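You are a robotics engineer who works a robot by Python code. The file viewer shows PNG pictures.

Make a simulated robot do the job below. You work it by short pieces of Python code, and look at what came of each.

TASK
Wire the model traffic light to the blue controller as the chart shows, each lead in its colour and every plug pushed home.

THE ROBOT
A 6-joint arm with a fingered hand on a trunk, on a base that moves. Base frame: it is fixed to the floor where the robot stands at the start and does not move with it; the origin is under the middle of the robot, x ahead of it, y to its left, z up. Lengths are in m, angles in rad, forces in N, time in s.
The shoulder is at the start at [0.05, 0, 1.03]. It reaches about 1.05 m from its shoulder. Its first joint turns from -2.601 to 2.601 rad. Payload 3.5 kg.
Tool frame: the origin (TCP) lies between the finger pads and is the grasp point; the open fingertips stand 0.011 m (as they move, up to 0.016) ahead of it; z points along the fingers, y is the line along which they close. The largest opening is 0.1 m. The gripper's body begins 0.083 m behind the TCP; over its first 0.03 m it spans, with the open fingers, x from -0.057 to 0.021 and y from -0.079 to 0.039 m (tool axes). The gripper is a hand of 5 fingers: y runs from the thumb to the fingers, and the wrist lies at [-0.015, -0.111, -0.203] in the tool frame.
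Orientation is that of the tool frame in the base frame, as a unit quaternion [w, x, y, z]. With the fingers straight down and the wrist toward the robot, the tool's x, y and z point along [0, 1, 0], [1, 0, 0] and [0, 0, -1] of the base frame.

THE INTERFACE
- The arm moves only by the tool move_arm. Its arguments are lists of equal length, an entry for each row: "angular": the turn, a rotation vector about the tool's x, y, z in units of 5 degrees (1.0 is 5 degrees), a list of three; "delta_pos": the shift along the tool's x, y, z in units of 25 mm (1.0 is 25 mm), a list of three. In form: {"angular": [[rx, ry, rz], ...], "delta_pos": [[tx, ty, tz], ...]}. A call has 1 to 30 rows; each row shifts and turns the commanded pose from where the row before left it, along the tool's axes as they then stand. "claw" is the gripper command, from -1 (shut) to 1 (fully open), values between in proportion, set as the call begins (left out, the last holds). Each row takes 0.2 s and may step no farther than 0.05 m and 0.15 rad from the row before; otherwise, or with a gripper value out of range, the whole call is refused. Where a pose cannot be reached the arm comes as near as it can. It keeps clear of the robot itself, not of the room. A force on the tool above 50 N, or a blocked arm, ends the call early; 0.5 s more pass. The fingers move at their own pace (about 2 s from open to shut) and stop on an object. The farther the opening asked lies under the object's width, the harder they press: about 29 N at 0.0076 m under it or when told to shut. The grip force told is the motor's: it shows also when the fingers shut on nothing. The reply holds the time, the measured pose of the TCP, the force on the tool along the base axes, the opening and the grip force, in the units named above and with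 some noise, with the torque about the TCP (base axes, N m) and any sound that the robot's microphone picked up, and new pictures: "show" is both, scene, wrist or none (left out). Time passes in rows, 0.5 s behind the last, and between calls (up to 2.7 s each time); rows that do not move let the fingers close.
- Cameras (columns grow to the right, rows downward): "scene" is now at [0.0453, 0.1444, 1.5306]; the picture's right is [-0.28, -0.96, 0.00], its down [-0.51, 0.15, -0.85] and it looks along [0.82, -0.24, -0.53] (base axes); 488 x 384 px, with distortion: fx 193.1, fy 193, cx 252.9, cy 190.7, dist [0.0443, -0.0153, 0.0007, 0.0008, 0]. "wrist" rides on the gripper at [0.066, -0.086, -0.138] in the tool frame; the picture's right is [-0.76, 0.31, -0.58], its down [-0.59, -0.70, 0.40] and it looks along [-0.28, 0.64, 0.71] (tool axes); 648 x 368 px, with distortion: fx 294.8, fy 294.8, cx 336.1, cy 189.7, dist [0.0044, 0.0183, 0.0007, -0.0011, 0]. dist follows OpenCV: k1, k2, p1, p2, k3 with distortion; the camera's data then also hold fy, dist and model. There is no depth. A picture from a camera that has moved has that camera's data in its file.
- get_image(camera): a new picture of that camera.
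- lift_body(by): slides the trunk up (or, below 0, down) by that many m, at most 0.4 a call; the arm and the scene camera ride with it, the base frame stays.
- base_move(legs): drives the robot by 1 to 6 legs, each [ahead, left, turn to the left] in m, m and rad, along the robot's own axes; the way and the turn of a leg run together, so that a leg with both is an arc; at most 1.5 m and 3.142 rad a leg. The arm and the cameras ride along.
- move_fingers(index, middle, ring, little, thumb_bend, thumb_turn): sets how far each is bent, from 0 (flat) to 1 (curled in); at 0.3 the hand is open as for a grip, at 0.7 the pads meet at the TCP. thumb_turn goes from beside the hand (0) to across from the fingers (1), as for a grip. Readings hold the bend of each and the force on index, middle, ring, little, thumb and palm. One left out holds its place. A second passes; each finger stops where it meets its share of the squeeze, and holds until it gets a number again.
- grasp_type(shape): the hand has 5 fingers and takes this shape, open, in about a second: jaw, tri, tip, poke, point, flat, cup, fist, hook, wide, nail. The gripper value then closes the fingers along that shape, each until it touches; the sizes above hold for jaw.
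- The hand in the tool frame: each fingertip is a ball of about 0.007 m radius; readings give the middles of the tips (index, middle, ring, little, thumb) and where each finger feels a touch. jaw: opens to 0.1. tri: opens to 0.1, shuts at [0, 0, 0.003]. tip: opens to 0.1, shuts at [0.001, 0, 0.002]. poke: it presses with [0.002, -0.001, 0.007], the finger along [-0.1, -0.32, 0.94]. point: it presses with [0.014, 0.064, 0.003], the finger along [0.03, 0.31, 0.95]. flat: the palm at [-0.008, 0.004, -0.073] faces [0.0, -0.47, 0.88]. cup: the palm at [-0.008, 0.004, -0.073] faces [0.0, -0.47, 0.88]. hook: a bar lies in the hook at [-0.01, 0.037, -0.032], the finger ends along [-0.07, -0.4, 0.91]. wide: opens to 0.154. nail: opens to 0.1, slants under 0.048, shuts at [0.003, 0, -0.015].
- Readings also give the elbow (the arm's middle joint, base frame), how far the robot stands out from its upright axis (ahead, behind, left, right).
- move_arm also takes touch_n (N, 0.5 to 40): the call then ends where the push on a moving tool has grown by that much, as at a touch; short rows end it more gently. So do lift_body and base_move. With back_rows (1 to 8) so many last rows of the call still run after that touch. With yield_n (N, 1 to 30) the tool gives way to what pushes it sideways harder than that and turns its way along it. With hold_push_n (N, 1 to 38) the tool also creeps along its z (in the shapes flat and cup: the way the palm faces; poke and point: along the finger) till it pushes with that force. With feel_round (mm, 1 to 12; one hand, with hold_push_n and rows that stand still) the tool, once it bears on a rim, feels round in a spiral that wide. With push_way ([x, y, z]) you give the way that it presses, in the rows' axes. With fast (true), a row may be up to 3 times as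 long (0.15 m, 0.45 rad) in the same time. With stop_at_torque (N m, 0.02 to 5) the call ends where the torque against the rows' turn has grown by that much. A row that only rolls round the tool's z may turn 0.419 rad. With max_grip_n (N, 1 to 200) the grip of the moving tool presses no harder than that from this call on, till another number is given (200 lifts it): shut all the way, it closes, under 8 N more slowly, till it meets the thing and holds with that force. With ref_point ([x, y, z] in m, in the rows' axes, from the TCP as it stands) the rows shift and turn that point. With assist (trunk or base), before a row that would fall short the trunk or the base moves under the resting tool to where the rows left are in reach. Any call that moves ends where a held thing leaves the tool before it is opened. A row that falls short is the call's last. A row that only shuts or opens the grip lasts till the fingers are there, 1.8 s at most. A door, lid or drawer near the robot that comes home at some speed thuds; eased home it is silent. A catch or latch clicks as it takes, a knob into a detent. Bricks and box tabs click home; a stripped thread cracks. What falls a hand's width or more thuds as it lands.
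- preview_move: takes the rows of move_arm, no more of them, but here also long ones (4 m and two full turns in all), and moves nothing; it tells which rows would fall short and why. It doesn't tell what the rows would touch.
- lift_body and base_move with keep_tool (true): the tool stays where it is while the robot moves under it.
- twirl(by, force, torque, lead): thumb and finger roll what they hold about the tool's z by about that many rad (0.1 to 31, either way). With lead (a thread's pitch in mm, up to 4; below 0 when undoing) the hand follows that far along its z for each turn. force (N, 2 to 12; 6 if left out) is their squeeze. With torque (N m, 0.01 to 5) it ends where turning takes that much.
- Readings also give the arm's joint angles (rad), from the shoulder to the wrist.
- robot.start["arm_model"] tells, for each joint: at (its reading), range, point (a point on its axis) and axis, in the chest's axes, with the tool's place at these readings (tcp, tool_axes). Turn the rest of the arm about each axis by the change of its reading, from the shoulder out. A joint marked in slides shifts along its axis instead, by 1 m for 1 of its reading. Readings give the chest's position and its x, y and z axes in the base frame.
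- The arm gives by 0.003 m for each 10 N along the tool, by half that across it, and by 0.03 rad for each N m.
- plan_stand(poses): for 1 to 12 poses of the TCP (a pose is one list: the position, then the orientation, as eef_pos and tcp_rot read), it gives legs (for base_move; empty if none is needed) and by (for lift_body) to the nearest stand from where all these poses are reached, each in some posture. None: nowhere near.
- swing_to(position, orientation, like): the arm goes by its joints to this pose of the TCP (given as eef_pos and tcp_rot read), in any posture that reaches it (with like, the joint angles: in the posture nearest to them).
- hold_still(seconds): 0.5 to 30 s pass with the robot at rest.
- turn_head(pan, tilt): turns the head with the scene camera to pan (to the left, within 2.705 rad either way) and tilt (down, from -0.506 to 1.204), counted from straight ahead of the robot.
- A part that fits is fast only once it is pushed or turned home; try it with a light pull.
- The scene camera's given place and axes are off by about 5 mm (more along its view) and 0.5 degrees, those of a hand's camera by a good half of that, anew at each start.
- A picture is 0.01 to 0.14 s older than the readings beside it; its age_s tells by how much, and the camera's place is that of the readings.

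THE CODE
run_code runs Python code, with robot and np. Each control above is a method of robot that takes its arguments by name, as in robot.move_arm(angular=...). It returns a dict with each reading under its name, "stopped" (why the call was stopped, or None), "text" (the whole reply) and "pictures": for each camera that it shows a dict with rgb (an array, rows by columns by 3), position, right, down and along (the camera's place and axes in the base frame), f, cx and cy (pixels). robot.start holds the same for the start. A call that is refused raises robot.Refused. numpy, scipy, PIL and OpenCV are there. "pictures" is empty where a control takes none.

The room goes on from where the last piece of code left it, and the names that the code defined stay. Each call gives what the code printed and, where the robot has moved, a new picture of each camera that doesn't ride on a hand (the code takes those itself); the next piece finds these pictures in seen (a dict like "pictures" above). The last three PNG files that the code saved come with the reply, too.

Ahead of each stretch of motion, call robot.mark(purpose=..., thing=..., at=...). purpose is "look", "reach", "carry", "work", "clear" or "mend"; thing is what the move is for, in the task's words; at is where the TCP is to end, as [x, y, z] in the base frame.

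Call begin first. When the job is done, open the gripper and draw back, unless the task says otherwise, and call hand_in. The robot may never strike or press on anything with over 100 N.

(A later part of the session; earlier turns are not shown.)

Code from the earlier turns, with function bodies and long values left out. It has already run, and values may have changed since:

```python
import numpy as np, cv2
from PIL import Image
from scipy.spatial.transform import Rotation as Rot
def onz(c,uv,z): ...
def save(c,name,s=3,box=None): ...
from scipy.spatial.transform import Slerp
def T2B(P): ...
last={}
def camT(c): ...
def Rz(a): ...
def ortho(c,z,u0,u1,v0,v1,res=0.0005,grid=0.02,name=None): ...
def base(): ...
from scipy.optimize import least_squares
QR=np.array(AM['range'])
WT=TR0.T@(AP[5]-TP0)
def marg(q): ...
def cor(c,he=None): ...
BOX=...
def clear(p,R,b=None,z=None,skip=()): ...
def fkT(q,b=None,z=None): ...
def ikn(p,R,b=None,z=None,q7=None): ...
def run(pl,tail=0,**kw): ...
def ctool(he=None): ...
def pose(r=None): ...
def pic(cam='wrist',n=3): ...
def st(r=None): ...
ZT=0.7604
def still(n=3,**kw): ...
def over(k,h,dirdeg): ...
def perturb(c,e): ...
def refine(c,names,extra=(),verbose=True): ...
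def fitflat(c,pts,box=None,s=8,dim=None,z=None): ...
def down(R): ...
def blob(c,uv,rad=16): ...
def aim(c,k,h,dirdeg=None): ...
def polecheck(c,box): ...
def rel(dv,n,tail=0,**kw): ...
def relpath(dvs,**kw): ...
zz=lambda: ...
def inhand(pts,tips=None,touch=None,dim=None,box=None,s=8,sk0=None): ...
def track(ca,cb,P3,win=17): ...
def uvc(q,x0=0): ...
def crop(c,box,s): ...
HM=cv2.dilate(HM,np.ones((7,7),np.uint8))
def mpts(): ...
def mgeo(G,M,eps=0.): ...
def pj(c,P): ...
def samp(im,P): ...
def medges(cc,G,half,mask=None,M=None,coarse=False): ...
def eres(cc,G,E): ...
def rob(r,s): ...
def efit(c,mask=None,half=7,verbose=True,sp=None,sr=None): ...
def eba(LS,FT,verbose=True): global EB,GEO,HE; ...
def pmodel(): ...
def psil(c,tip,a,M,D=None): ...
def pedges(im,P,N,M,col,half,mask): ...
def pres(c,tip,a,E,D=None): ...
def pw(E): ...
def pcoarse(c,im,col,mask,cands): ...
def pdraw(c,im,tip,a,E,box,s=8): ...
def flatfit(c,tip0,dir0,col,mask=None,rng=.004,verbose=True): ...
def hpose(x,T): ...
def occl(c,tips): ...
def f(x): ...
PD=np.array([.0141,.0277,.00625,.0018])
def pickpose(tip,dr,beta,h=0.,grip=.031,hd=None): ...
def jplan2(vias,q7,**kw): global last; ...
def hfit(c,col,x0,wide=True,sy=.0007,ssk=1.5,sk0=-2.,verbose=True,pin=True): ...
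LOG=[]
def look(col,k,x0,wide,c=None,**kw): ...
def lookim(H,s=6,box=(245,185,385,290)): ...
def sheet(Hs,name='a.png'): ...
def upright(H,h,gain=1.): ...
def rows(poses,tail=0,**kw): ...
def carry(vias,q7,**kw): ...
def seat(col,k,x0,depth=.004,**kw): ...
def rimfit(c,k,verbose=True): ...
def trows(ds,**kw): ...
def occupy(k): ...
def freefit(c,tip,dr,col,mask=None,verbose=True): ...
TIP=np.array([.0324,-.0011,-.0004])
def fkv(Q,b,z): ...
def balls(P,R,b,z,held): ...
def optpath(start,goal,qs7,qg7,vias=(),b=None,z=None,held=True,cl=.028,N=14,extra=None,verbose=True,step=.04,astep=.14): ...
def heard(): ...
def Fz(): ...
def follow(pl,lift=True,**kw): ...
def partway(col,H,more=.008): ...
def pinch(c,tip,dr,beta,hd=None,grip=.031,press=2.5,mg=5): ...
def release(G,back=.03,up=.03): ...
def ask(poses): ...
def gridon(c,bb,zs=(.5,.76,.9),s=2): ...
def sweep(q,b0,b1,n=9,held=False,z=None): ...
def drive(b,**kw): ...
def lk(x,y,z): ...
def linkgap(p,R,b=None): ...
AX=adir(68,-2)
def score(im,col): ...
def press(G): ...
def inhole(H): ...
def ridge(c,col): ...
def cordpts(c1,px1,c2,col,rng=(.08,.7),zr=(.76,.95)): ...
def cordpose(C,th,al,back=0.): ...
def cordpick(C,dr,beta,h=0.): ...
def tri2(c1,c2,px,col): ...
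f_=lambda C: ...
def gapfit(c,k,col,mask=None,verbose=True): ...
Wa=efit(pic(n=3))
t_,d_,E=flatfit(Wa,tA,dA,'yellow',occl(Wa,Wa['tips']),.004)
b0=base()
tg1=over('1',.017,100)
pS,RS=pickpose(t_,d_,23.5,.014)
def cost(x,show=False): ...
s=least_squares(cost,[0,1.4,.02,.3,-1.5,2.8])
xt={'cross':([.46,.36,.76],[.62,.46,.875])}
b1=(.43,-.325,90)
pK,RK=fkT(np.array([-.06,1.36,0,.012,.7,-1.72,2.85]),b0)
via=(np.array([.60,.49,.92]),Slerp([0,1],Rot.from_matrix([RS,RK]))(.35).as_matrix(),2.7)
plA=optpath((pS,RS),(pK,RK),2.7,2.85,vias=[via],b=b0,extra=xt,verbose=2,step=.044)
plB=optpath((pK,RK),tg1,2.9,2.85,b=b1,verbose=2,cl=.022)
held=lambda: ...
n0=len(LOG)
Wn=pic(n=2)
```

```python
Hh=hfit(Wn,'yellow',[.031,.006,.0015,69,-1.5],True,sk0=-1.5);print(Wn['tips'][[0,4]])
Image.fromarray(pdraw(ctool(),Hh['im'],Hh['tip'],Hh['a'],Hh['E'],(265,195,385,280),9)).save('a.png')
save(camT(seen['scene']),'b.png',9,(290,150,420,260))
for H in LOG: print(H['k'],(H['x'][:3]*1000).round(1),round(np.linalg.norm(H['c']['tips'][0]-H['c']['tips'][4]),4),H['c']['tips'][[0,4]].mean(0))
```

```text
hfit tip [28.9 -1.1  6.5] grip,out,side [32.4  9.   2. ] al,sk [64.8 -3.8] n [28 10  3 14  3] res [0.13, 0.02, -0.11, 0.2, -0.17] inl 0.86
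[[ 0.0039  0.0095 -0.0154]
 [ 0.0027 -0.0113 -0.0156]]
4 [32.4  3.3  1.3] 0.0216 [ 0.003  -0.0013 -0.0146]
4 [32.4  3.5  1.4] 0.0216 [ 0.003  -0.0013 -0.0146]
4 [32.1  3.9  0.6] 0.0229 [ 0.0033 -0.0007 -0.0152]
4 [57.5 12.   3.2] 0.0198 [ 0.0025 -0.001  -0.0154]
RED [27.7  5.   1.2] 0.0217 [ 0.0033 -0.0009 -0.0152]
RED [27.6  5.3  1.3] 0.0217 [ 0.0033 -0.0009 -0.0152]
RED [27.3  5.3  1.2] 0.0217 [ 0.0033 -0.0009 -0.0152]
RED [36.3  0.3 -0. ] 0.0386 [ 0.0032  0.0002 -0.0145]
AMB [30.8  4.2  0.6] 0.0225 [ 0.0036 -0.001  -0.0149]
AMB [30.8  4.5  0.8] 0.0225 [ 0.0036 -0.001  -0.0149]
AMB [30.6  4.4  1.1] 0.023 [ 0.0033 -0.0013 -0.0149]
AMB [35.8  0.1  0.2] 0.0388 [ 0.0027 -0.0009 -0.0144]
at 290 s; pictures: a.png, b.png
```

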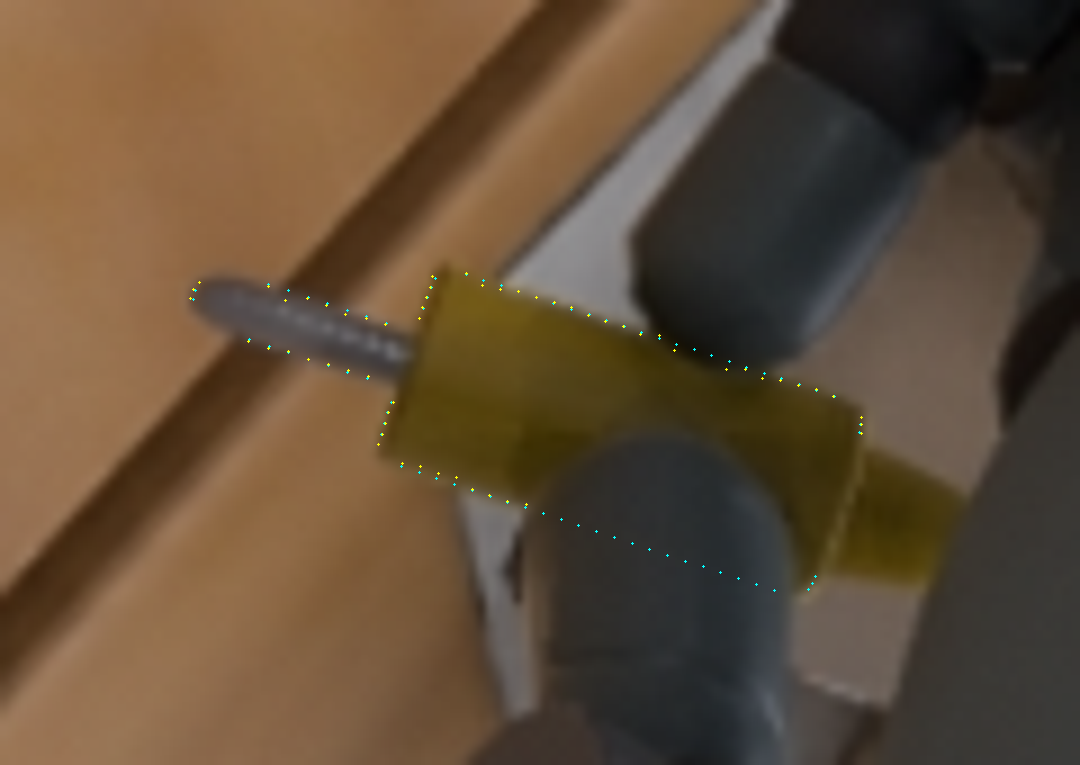

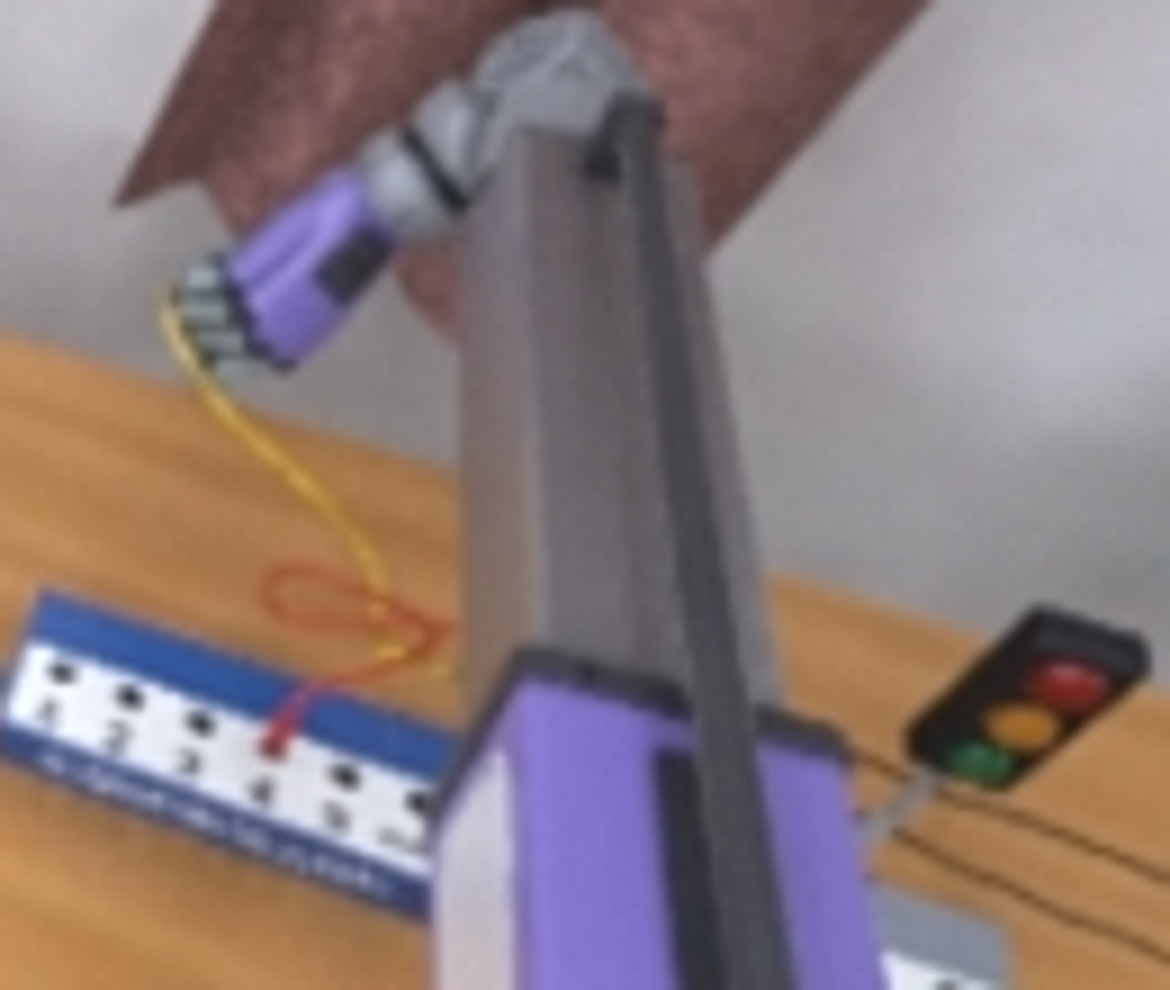

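```python
p0,R0=pose();PCo=np.array([.0027,-.0006,-.0143])
def laydown(C,d,h=.005,n=9):
    tipL=np.array([C[0],C[1],0])+.031*(Rz(d)@[1.,0,0]);pe,Re=pickpose(tipL,d,23.5,h);c0=p0+R0@PCo;ce=pe+Re@PCo
    w=np.ones(n);w[0]=.6;w[-1]=.5;s=np.r_[0,np.cumsum(w)]/w.sum();Rs=Slerp([0,1],Rot.from_matrix([R0,Re]))(s).as_matrix()
    Cs=c0+(ce-c0)*np.c_[s,s,1-(1-s)**1.4];return np.array([c-R@PCo for c,R in zip(Cs,Rs)]),Rs
for C,d in [((.265,.425),62),((.255,.42),58),((.25,.42),66)]:
    P,Rs=laydown(C,d);Q=np.array([ikn(p,R,q7=2.5) for p,R in zip(P,Rs)])
    print(C,d,'step',np.linalg.norm(np.diff(P,axis=0),axis=1).max().round(3),Rot.from_matrix(Rs[1:]@Rs[:-1].transpose(0,2,1)).magnitude().max().round(3),'marg',[round(marg(q),2) for q in Q],Q[-1].round(2),clear(P[-1],Rs[-1],skip=('table',))[:3],[round((p+R@Hh['tip'])[2],3) for p,R in zip(P,Rs)])
    print(Q[:,3].round(3))
```

```text
(0.265, 0.425) 62 step 0.029 0.188 marg [np.float64(0.07), np.float64(0.06), np.float64(0.06), np.float64(0.06), np.float64(0.07), np.float64(0.08), np.float64(0.09), np.float64(0.11), np.float64(0.13), np.float64(0.14)] [-0.43  1.22  0.    0.3  -0.67 -1.59  2.75] [(0.01, 'ctrl', 'palm'), (0.041, 'loopR', 'idx'), (0.054, 'arch4', 'idx')] [np.float64(0.906), np.float64(0.89), np.float64(0.865), np.float64(0.842), np.float64(0.821), np.float64(0.803), np.float64(0.787), np.float64(0.775), np.float64(0.766), np.float64(0.765)]
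[0.317 0.319 0.32  0.32  0.318 0.315 0.313 0.31  0.306 0.304]
(0.255, 0.42) 58 step 0.029 0.184 marg [np.float64(0.07), np.float64(0.07), np.float64(0.06), np.float64(0.06), np.float64(0.06), np.float64(0.07), np.float64(0.08), np.float64(0.08), np.float64(0.09), np.float64(0.09)] [-0.44  1.22  0.    0.31 -0.64 -1.64  2.81] [(0.007, 'ctrl', 'palm'), (0.053, 'loopR', 'idx'), (0.057, 'arch4', 'idx')] [np.float64(0.906), np.float64(0.89), np.float64(0.865), np.float64(0.842), np.float64(0.821), np.float64(0.803), np.float64(0.787), np.float64(0.775), np.float64(0.766), np.float64(0.765)]
[0.317 0.319 0.32  0.32  0.319 0.318 0.317 0.315 0.314 0.313]
(0.25, 0.42) 66 step 0.029 0.193 marg [np.float64(0.07), np.float64(0.07), np.float64(0.06), np.float64(0.07), np.float64(0.08), np.float64(0.1), np.float64(0.12), np.float64(0.14), np.float64(0.16), np.float64(0.18)] [-0.45  1.21  0.    0.3  -0.68 -1.56  2.72] [(0.005, 'ctrl', 'palm'), (0.054, 'loopR', 'idx'), (0.061, 'arch4', 'idx')] [np.float64(0.906), np.float64(0.89), np.float64(0.865), np.float64(0.842), np.float64(0.821), np.float64(0.803), np.float64(0.788), np.float64(0.775), np.float64(0.766), np.float64(0.765)]
[0.317 0.318 0.319 0.318 0.315 0.312 0.308 0.304 0.299 0.296]
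at 290 s; pictures: none, as the robot has not moved
```

```python
P,Rs=laydown((.277,.441),62,.0055);Q=np.array([ikn(p,R,q7=2.5) for p,R in zip(P,Rs)]);print(Q[:,3].max(),clear(P[-1],Rs[-1],skip=('table',))[:3])
assert Q[:,3].max()<.329
robot.mark(purpose='mend',thing='lay the slipping yellow plug down for a fresh grip',at=T2B(P[-1]).tolist())
r=run((P,Rs),fast=True,max_grip_n=2.5);st()
r=still(3,claw=-.55);st()
Wn=pic(n=3);save(Wn,'a.png',2)
```

```text
0.32380163424777686 [(0.024, 'ctrl', 'palm'), (0.029, 'loopR', 'idx'), (0.061, 'arch4', 'idx')]
stop None t 292.5 p [0.2779 0.4431 0.76  ] rd [ 1.6 -0.4 -0.1] F [-1.4  0.2  2.4] w 0.0033 gf 2.7 ff [3.8, 0.1, 0.1, 0.0, 4.3, 0.1] q [-0.4, 1.225, 0.0, 0.312, -0.675, -1.576, 2.723]
stop None t 294.7 p [0.2787 0.4402 0.759 ] rd [ 1.8  2.1 -1.7] F [0.  0.1 0.6] w 0.0235 gf 0.0 ff [0.0, 0.0, 0.0, 0.0, 0.1, 0.0] q [-0.4, 1.223, 0.0, 0.311, -0.675, -1.574, 2.726]
at 295 s; pictures: scene, a.png
```

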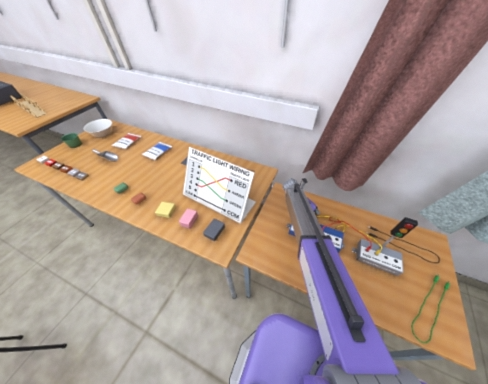

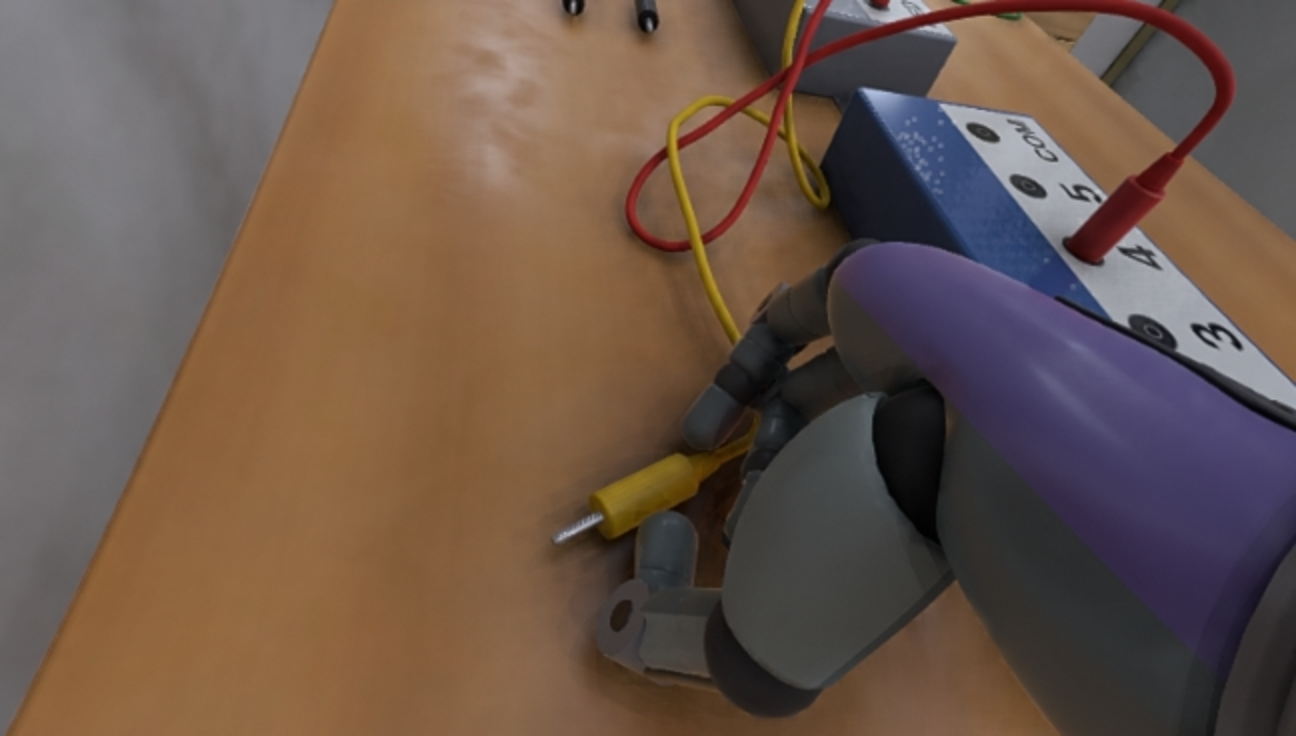

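```python
Wa=efit(pic(n=3));z_=ZT+PD[2];a1=onz(Wa,(277,270.5),z_);a2=onz(Wa,(345,234),z_);d0=np.degrees(np.arctan2(*(a1-a2)[1::-1]));print(a1,a2,d0)
t_,d_,E=flatfit(Wa,a1,d0,'yellow',occl(Wa,Wa['tips']),.004);ff=freefit(Wa,t_,d_,'yellow')
Image.fromarray(pdraw(Wa,Wa['rgb'],t_,Rz(d_)@[1.,0,0],E,(255,185,395,290),8)).save('a.png')
p,R=Wa['pose'];a=Rz(d_)@[1.,0,0]
for T_ in Wa['tips']:
    X=p+R@T_;s_=(t_-X)@a;print(X.round(4),'along',round(s_*1000,1),'dist',round(np.linalg.norm(t_-s_*a-X)*1000,1))
print(gapfit(Wa,'4','red',np.zeros_like(HM))[0]);save(Wa,'b.png',10,(510,70,600,145))
ortho(Wa,ZT+.004,.2,.6,.3,.52,res=.0004,grid=.04,name='c.png');
```

```text
efit n 135 inl 0.99 med 0.07 tcp shift [-0.2  2.1 -1.5] rot [-1.2 -2.4  3.7]
[0.2643 0.475  0.7666] [0.2833 0.4361 0.7666] 115.9455628918766
flat tip [0.2642 0.476  0.7666] dir 115.0 n [44 10  6  4  0] mean res [-0.11, -0.01, 0.2, 0.8, None]
free tip [0.2623 0.4756 0.772 ] centre h 8.2 dir 117.4 pitch 6.9 n [40  9  6  3  3] inl 0.93
[0.294  0.4306 0.7714] along 53.7 dist 9.2
[0.2575 0.4296 0.7841] along 39.2 dist 31.0
[0.2461 0.4175 0.7858] along 45.3 dist 45.4
[0.2415 0.4057 0.7892] along 54.1 dist 55.0
[0.259  0.4477 0.7719] along 23.4 dist 17.4
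4 xy,gap mm [ 0.1  0.1 -0.9] [43 10  4]
[ 0.0001  0.0001 -0.0009]
at 295 s; pictures: a.png, b.png, c.png
```

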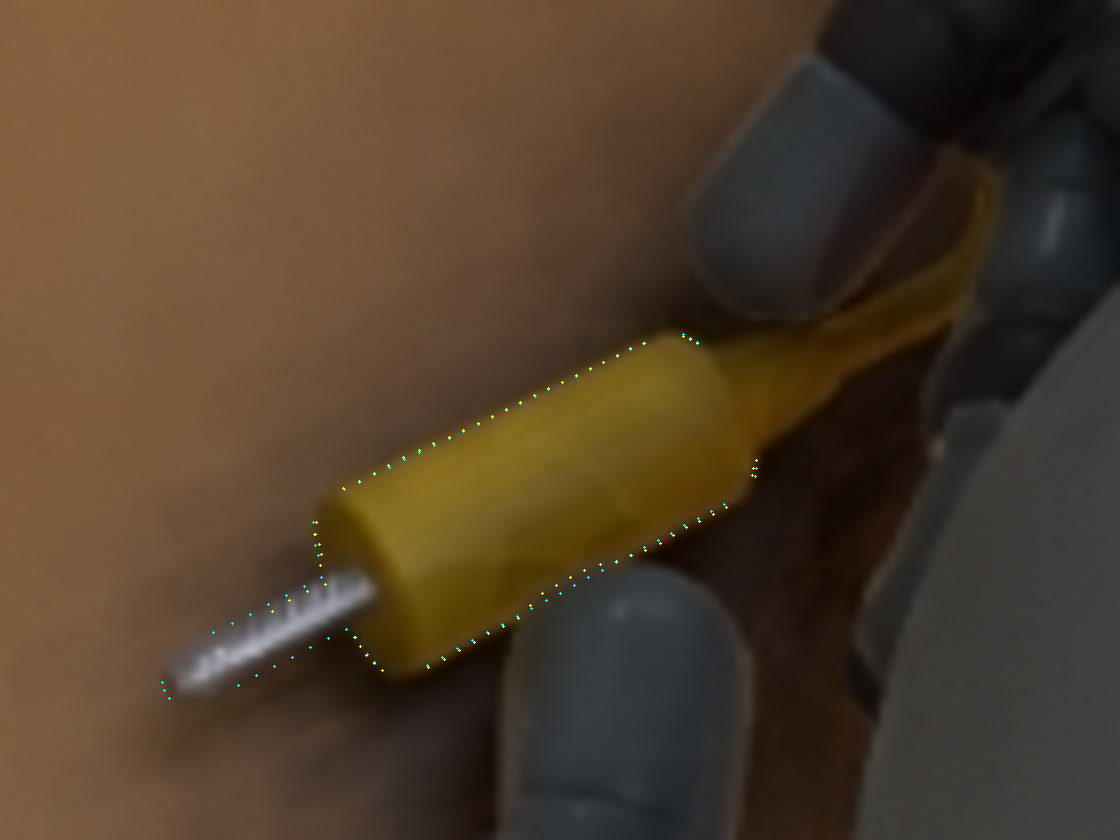

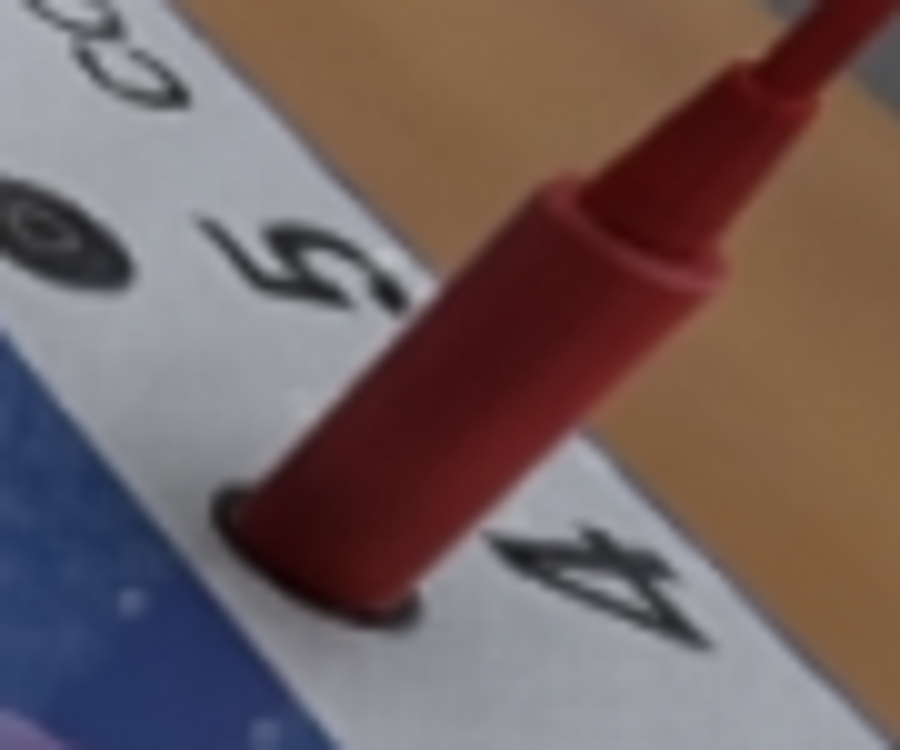

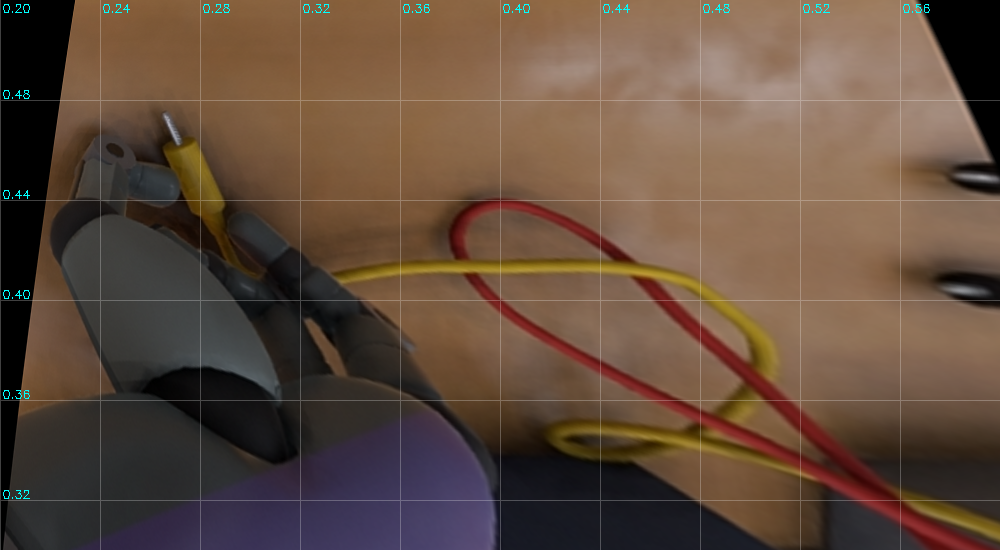

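```python
BOX['loopR']=([0.375,0.33,0.76],[0.50,0.44,0.82])
pP,RP=pickpose(t_,d_+4,23.5,.013);print(ikn(pP,RP).round(2),clear(pP-[0,0,.013],RP,skip=('table',))[:3])
for th in(30,40,50):
    tg1=over('1',.017,th);q=ikn(*tg1);print(th,q.round(2),ikn(*over('1',-.014,th)).round(2),clear(*over('1',-.014,th))[:4])
tg1=over('1',.017,40);pS,RS=pickpose(t_,d_+4,23.5,.014)
plA=optpath((pS,RS),tg1,ikn(pS,RS)[6],ikn(*tg1)[6],verbose=2,cl=.022)
```

```text
[-0.33  1.17  0.    0.2  -0.81 -0.84  2.  ] [(0.025, 'arch4', 'palm'), (0.028, 'ctrl', 'palm'), (0.032, 'loopR', 'palm')]
30 [-0.67  1.05  0.    0.07 -1.57 -0.98  0.71] [-0.67  1.01  0.    0.08 -1.6  -0.98  0.76] [(0.009, 'ctrl', 'thumb'), (0.03, 'table', 'cam'), (0.095, 'arch4', 'thumb'), (0.096, 'plug4', 'thumb')]
40 [-0.63  1.02  0.    0.04 -1.71 -0.8   0.76] [-0.63  0.98  0.    0.06 -1.76 -0.81  0.83] [(0.009, 'ctrl', 'thumb'), (0.03, 'table', 'cam'), (0.087, 'arch4', 'thumb'), (0.089, 'plug4', 'thumb')]
50 [-0.57  1.    0.    0.02 -1.92 -0.61  0.87] [-0.57  0.95  0.    0.04 -1.98 -0.63  0.95] [(0.009, 'ctrl', 'thumb'), (0.03, 'table', 'cam'), (0.081, 'arch4', 'thumb'), (0.082, 'plug4', 'thumb')]
opt rows 17 margin 0.209 clear [('table', 0.013, 0), ('ctrl', 0.015, 17), ('arch4', 0.025, 0), ('loopR', 0.033, 0)]
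   [0.263 0.477 0.781] [-0.51  0.86  0.03] [0.23 0.32 0.95] [-0.33  1.17  0.19 -0.81 -0.84  1.99]
   [0.255 0.462 0.794] [-0.62  0.78 -0.09] [0.21 0.3  0.96] [-0.36  1.19  0.18 -0.88 -0.88  1.86]
   [0.245 0.439 0.807] [-0.7   0.66 -0.27] [0.2  0.28 0.97] [-0.4   1.2   0.16 -0.98 -0.91  1.67]
   [0.237 0.415 0.818] [-0.73  0.52 -0.45] [0.18 0.25 0.98] [-0.44  1.2   0.15 -1.08 -0.93  1.5 ]
   [0.231 0.39  0.826] [-0.69  0.38 -0.61] [0.17 0.23 0.98] [-0.48  1.19  0.13 -1.18 -0.93  1.33]
   [0.227 0.365 0.833] [-0.6   0.25 -0.76] [0.16 0.19 0.98] [-0.52  1.17  0.11 -1.29 -0.91  1.17]
   [0.225 0.339 0.838] [-0.45  0.14 -0.88] [0.16 0.16 0.98] [-0.56  1.14  0.08 -1.41 -0.89  1.02]
   [0.225 0.314 0.839] [-0.26  0.05 -0.96] [0.16 0.13 0.97] [-0.59  1.11  0.06 -1.53 -0.85  0.89]
   [0.227 0.289 0.828] [-0.05  0.01 -1.  ] [0.17 0.1  0.95] [-0.62  1.05  0.04 -1.67 -0.81  0.78]
at 295 s; pictures: none, as the robot has not moved
```

```python
robot.mark(purpose='mend',thing='fresh grip on the yellow plug',at=T2B(pP-[0,0,.013]).tolist())
p0,R0=Wa['pose'];c0=p0+R0@PCo;ce=pP+RP@PCo;w=np.ones(9);w[0]=w[-1]=.5;s=np.r_[0,np.cumsum(w)]/w.sum();Rs=Slerp([0,1],Rot.from_matrix([R0,RP]))(s).as_matrix()
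Cs=c0+(ce-c0)*np.c_[s,s,1-(1-s)**3];r=run((np.array([c-R@PCo for c,R in zip(Cs,Rs)]),Rs));st()
Wa=efit(pic(n=3));save(Wa,'b.png',2)
t_,d_,E=flatfit(Wa,t_,d_+3,'yellow',occl(Wa,Wa['tips']),.005);ff=freefit(Wa,t_,d_,'yellow')
Image.fromarray(pdraw(Wa,Wa['rgb'],t_,Rz(d_)@[1.,0,0],E,(255,185,395,290),8)).save('a.png')
```

```text
stop None t 296.9 p [0.2807 0.4509 0.7693] rd [-0.2  0.9 -0.3] F [-1.4 -0.3 -0.1] w 0.0235 gf 0.1 ff [0.0, 0.1, 0.0, 0.0, 0.0, 0.0] q [-0.326, 1.176, 0.0, 0.194, -0.806, -0.84, 1.993]
efit n 0 inl nan med nan tcp shift [0. 0. 0.] rot [0. 0. 0.]
flat tip [0.2609 0.4758 0.7666] dir 125.4 n [32 10  3  0  0] mean res [-0.13, -0.01, -0.63, None, None]
free tip [0.2618 0.4753 0.7657] centre h 9.2 dir 121.1 pitch -8.0 n [32 10  3  0  2] inl 0.81
at 297 s; pictures: scene, b.png, a.png
```

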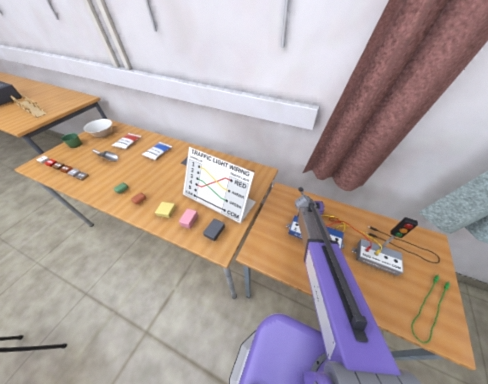

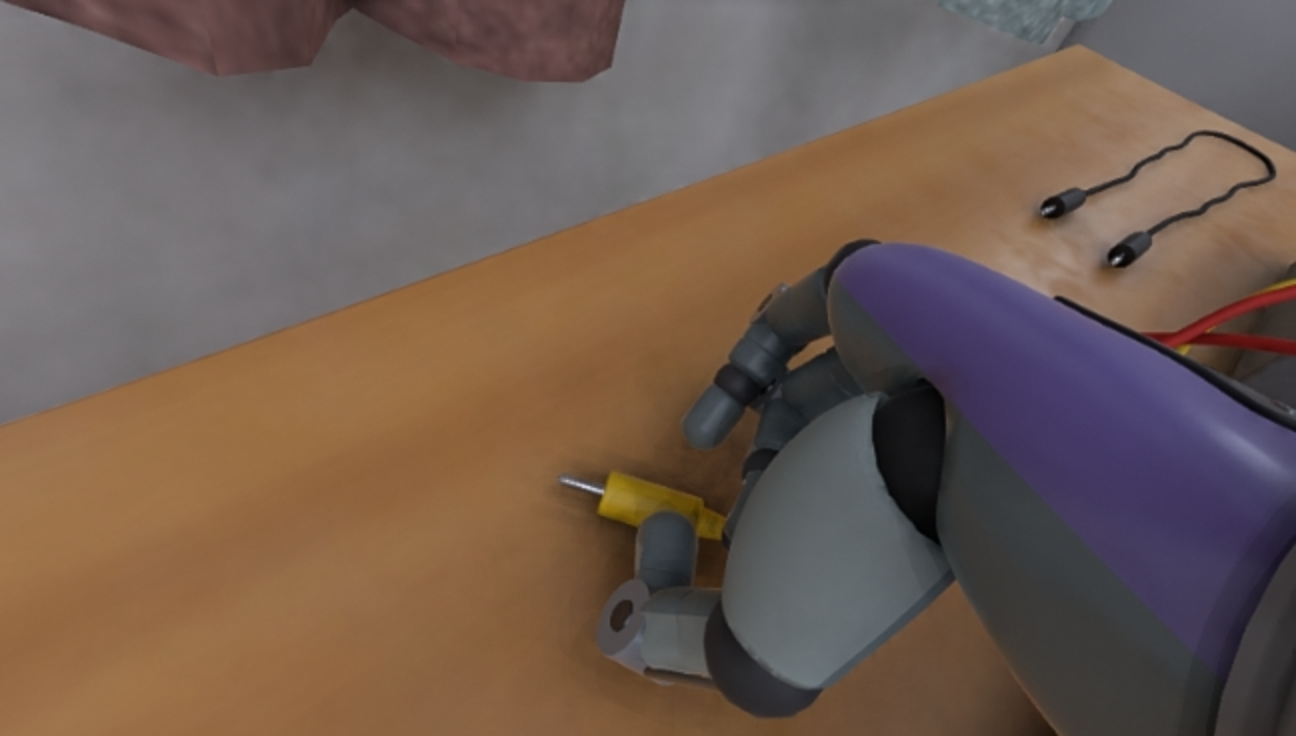

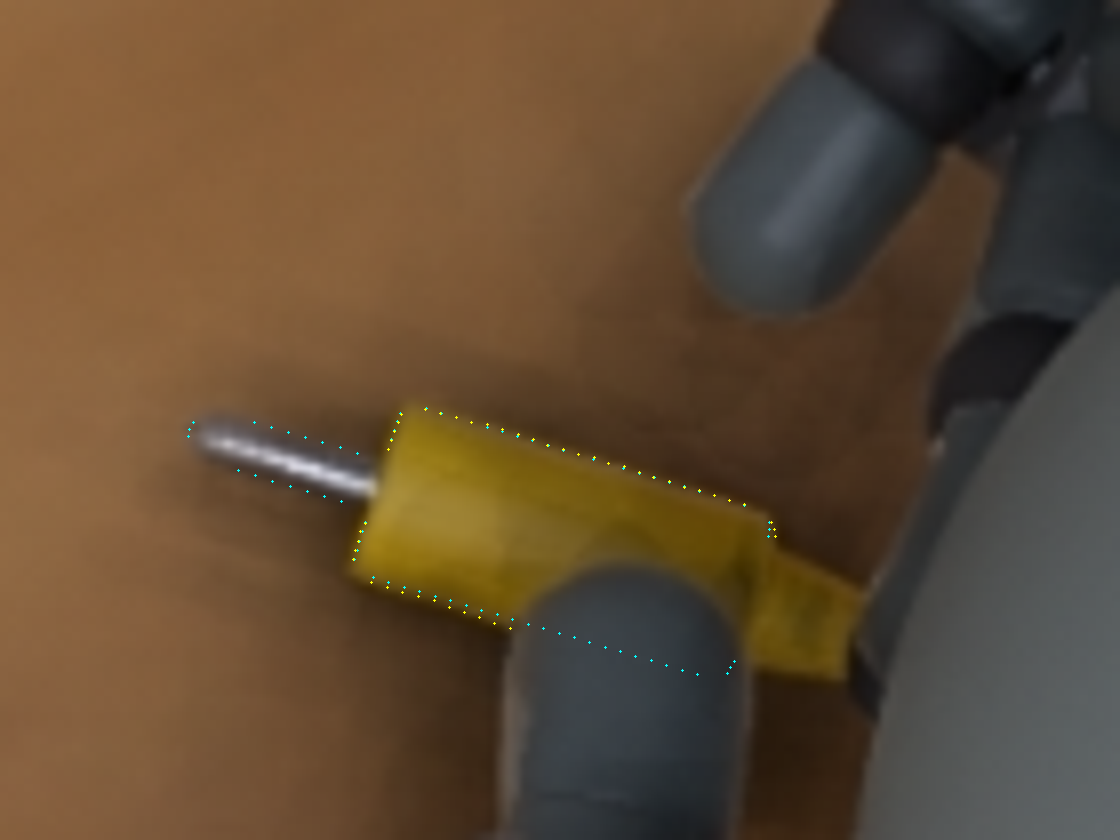

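```python
t2=t_+np.array([-.0006,-.0008,0]);d2=124.
tg1=over('1',.017,40);pS,RS=pickpose(t2,d2,23.5,.014)
plA=optpath((pS,RS),tg1,ikn(pS,RS)[6],ikn(*tg1)[6],verbose=1,cl=.022)
held=lambda:.003<last['gripper_width']<.0145 and not last['stopped']
n0=len(LOG);G=None;done=False
if pinch(Wa,t2,d2,23.5,mg=3.2,press=3):
    robot.mark(purpose='carry',thing='yellow plug to socket 1',at=T2B(tg1[0]).tolist())
    follow(plA);st()
    if held():
        H,done=seat('yellow','1',x0=[.031,.003,.0005,68,-1.5],sk0=-1.5)
        if done and inhole(H): G=partway('yellow',H,.0085)
if len(LOG)>n0: sheet(LOG[n0:])
Wn=pic(n=2);save(Wn,'b.png',2)
```

```text
opt rows 17 margin 0.209 clear [('table', 0.013, 0), ('ctrl', 0.015, 17), ('chart', 0.054, 9), ('arch4', 0.024, 0), ('loopR', 0.031, 0)]
stop stopped in row 4: the force on the tool changed by as much as was aske t 298.6 p [0.2753 0.4516 0.7545] rd [1.6 1.6 0.7] F [-0.2  1.3  1.8] w 0.0223 gf 0.0 ff [2.0, 0.1, 0.1, 0.0, 0.0, 0.0] q [-0.314, 1.152, 0.0, 0.194, -0.803, -0.756, 1.927]
    ["stopped in row 4: the force on the tool changed by as much as was asked; the commanded pose now lies on the row's line, as far along as the tool got"]
at 299 s; pictures: scene, b.png
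```

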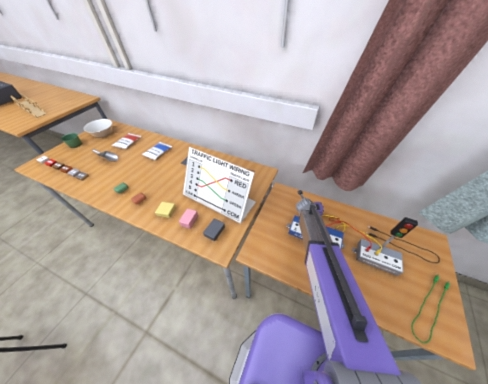

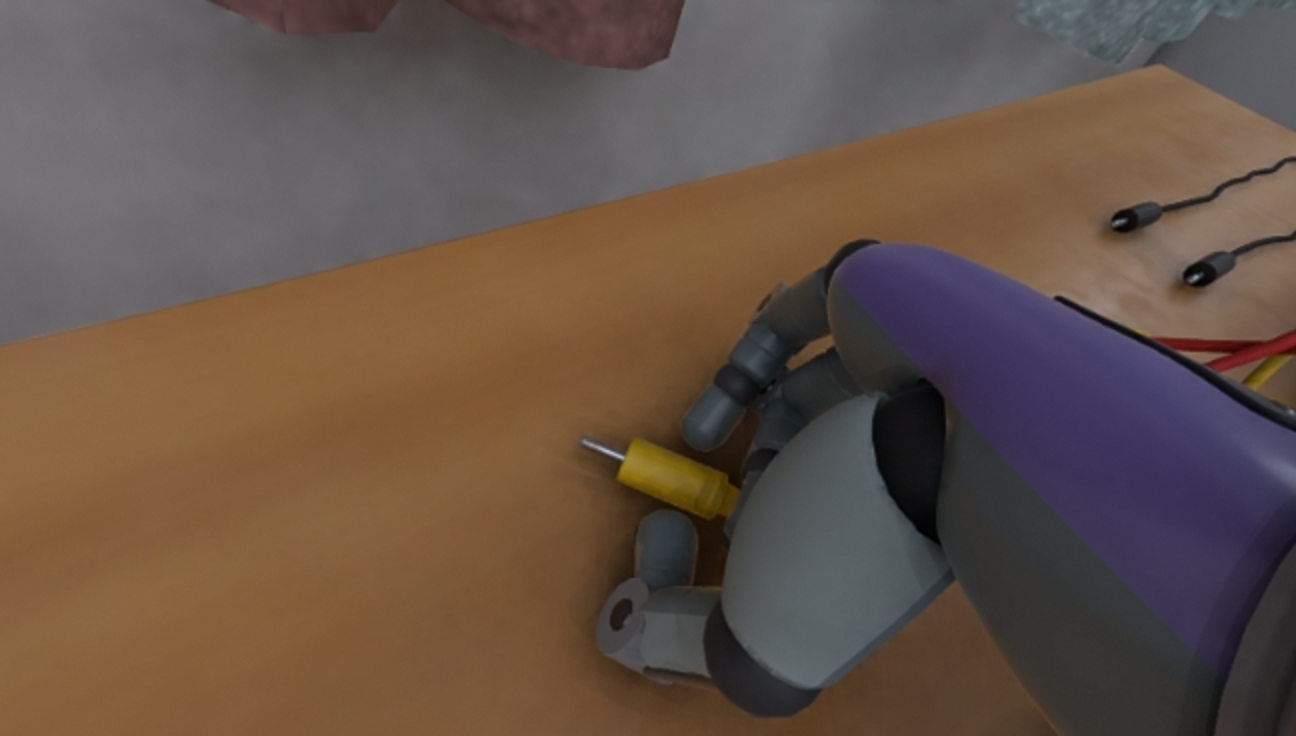

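```python
Wn=pic(n=3);Hh=hfit(Wn,'yellow',[.031,.001,.0,66.5,0],True,sk0=0,sy=.003,ssk=4);p,R=pose();print(Wn['tips'][[0,4]],[(p+R@T_).round(4) for T_ in Wn['tips'][[0,4]]],R[:,1])
t3,d3,E=flatfit(cor(Wn),t2,d2,'yellow',occl(Wn,Wn['tips']),.003);print(pickpose(t3,d3,23.5,0)[0],p)
Image.fromarray(pdraw(ctool(),Hh['im'],Hh['tip'],Hh['a'],Hh['E'],(265,195,385,280),9)).save('a.png')
```

```text
hfit tip [32.1 -2.1 -3.6] grip,out,side [30.7 -4.2 -3.1] al,sk [61.5  3.2] n [44 10  0  1  0] res [0.0, 0.01, None, 0.03, None] inl 1.0
[[ 0.003   0.0179 -0.0139]
 [ 0.003  -0.0193 -0.0153]] [array([0.2917, 0.4592, 0.7685]), array([0.2612, 0.438 , 0.7697])] [0.8295 0.5585 0.0022]
flat tip [0.2596 0.4757 0.7666] dir 122.8 n [40 10  6  1  0] mean res [-0.25, -0.02, -0.25, 0.16, None]
[0.2752 0.4527 0.754 ] [0.2753 0.4516 0.7545]
at 299 s; pictures: a.png
```

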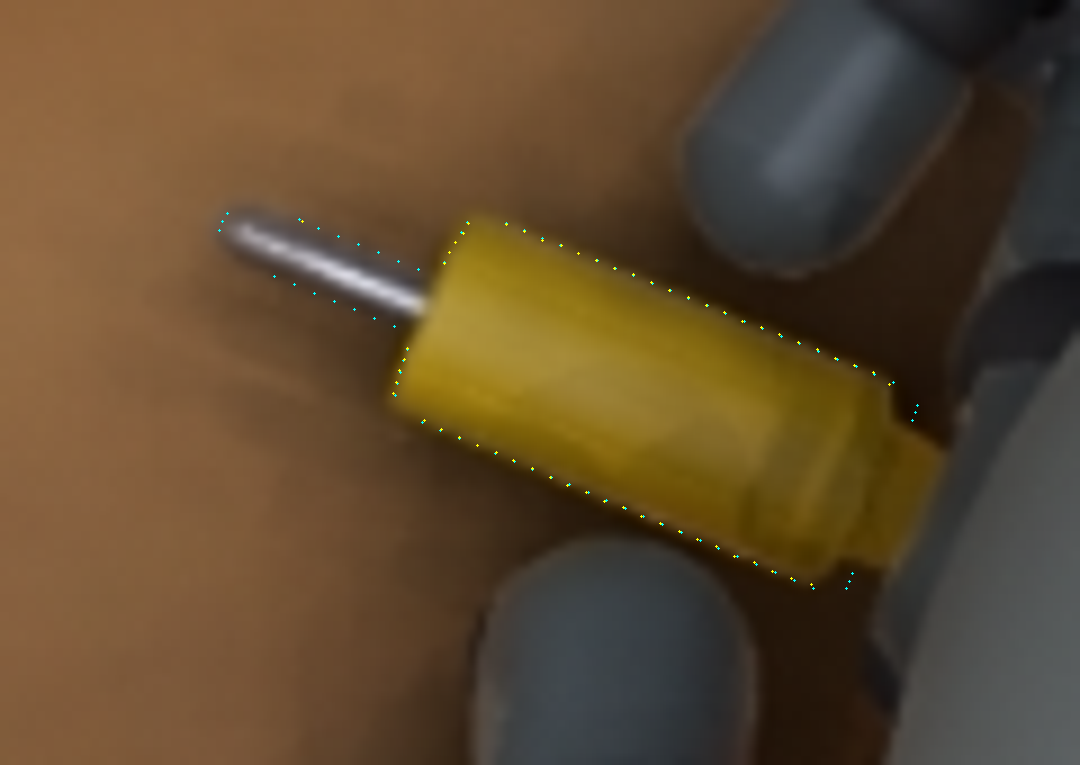

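```python
def rolled(R,dr,deg=1.9):
    a=Rz(dr)@[1.,0,0]
    for sg in(1,-1):
        R2=Rot.from_rotvec(a*np.radians(deg)*sg).as_matrix()@R
        if R2[2,1]>R[2,1]: return R2
def pinch(c,tip,dr,beta,hd=None,grip=.031,press=3,mg=3.2):
    p0,R0=c['pose'];p,R=pickpose(tip,dr,beta,0,grip,hd);R2=rolled(R,dr);p=p+R@PCo-R2@PCo;R=R2
    h=p0[2]-p[2];rv=Rot.from_matrix(R@R0.T).as_rotvec();m=max(int(np.ceil(np.linalg.norm(rv)/.11)),1)
    L=[(p0,R0)]+[(p0+(p+[0,0,h*.62]-p0)*i/m,Rot.from_rotvec(rv*i/m).as_matrix()@R0) for i in range(1,m+1)]
    r=rows(L+[(p+[0,0,h*.33],R),(p+[0,0,h*.13],R),(p+[0,0,.0002],R)],touch_n=4);st()
    if r['stopped'] and pose()[0][2]>p[2]+.002: return False
    r=still(1,hold_push_n=press,push_way=down(R));st()
    r=still(1,claw=-1,max_grip_n=mg,hold_push_n=press,push_way=down(R));st()
    return .005<r['gripper_width']<.0145
p,R=pose();R2=rolled(R,d3);ti=Wn['tips'][0];p2=p+R@ti-R2@ti
n0=len(LOG);G=None;done=False
rows([(p,R),(p2,R2)],hold_push_n=3,push_way=down(R));st()
r=still(1,claw=-1,max_grip_n=3.2,hold_push_n=3,push_way=down(R2));st()
if .005<r['gripper_width']<.0145:
    robot.mark(purpose='carry',thing='yellow plug to socket 1',at=T2B(tg1[0]).tolist())
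    follow(plA);st()
    if held():
        H,done=seat('yellow','1',x0=[.031,.003,.0005,68,-1.5],sk0=-1.5)
        if done and inhole(H): G=partway('yellow',H,.0085)
if len(LOG)>n0: sheet(LOG[n0:])
Wn=pic(n=2);save(Wn,'b.png',2)
```

```text
stop None t 299.2 p [0.2761 0.4524 0.7543] rd [0.8 0.8 1. ] F [0.  1.1 4.4] w 0.0217 gf 0.0 ff [2.9, 0.0, 0.1, 0.1, 1.7, 0.1] q [-0.323, 1.147, 0.0, 0.194, -0.85, -0.757, 1.96]
stop None t 300.0 p [0.2745 0.4528 0.7552] rd [ 1.1  0.6 -1.6] F [-1.  -0.6  2.2] w 0.0115 gf 1.3 ff [0.8, 0.1, 0.0, 0.0, 2.4, 0.0] q [-0.323, 1.147, 0.0, 0.194, -0.848, -0.759, 1.962]
stop None t 304.9 p [0.2389 0.2922 0.854 ] rd [ 0.3 -0.2 -2.4] F [-0.   0.6 -0.3] w 0.0063 gf 3.0 ff [3.3, 0.0, 0.0, 0.0, 3.4, 0.0] q [-0.621, 1.025, 0.0, 0.042, -1.714, -0.791, 0.757]
hfit tip [32.2  1.1 -2.9] grip,out,side [31.5  4.2  1.3] al,sk [74.4  1.9] n [21  6  4  7  3] res [-0.1, 0.22, 1.01, 0.27, -0.08] inl 0.85
efit n 112 inl 1.0 med 0.06 tcp shift [-0.8  0.  -2.1] rot [-2.  -0.7  1.5]
  t 304.9 tip-socket [-2.   1.1 18. ] axis [-0.126 -0.02  -0.992] tilt 7.4 ok True w 0.0063 ff [3.3, 0.0, 0.0, 0.0, 3.4, 0.0] F [-0.   0.6 -0.3] stop None []
hfit tip [32.1 -0.6 -7.7] grip,out,side [29.9  3.   0.1] al,sk [80.8  1.2] n [18  9  1 10  3] res [0.16, -0.0, -0.28, 0.41, -0.28] inl 0.76
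efit n 93 inl 0.91 med 0.12 tcp shift [-1.4  0.9 -0.7] rot [-0.6  1.8  3.3]
  t 306.2 tip-socket [-3.6 -3.7  5.5] axis [-0.082 -0.084 -0.993] tilt 6.7 ok True w 0.0063 ff [3.2, 0.0, 0.0, 0.0, 3.3, 0.1] F [-0.2  0.5 -0.1] stop None []
at 306 s; pictures: scene, a.png, b.png
```

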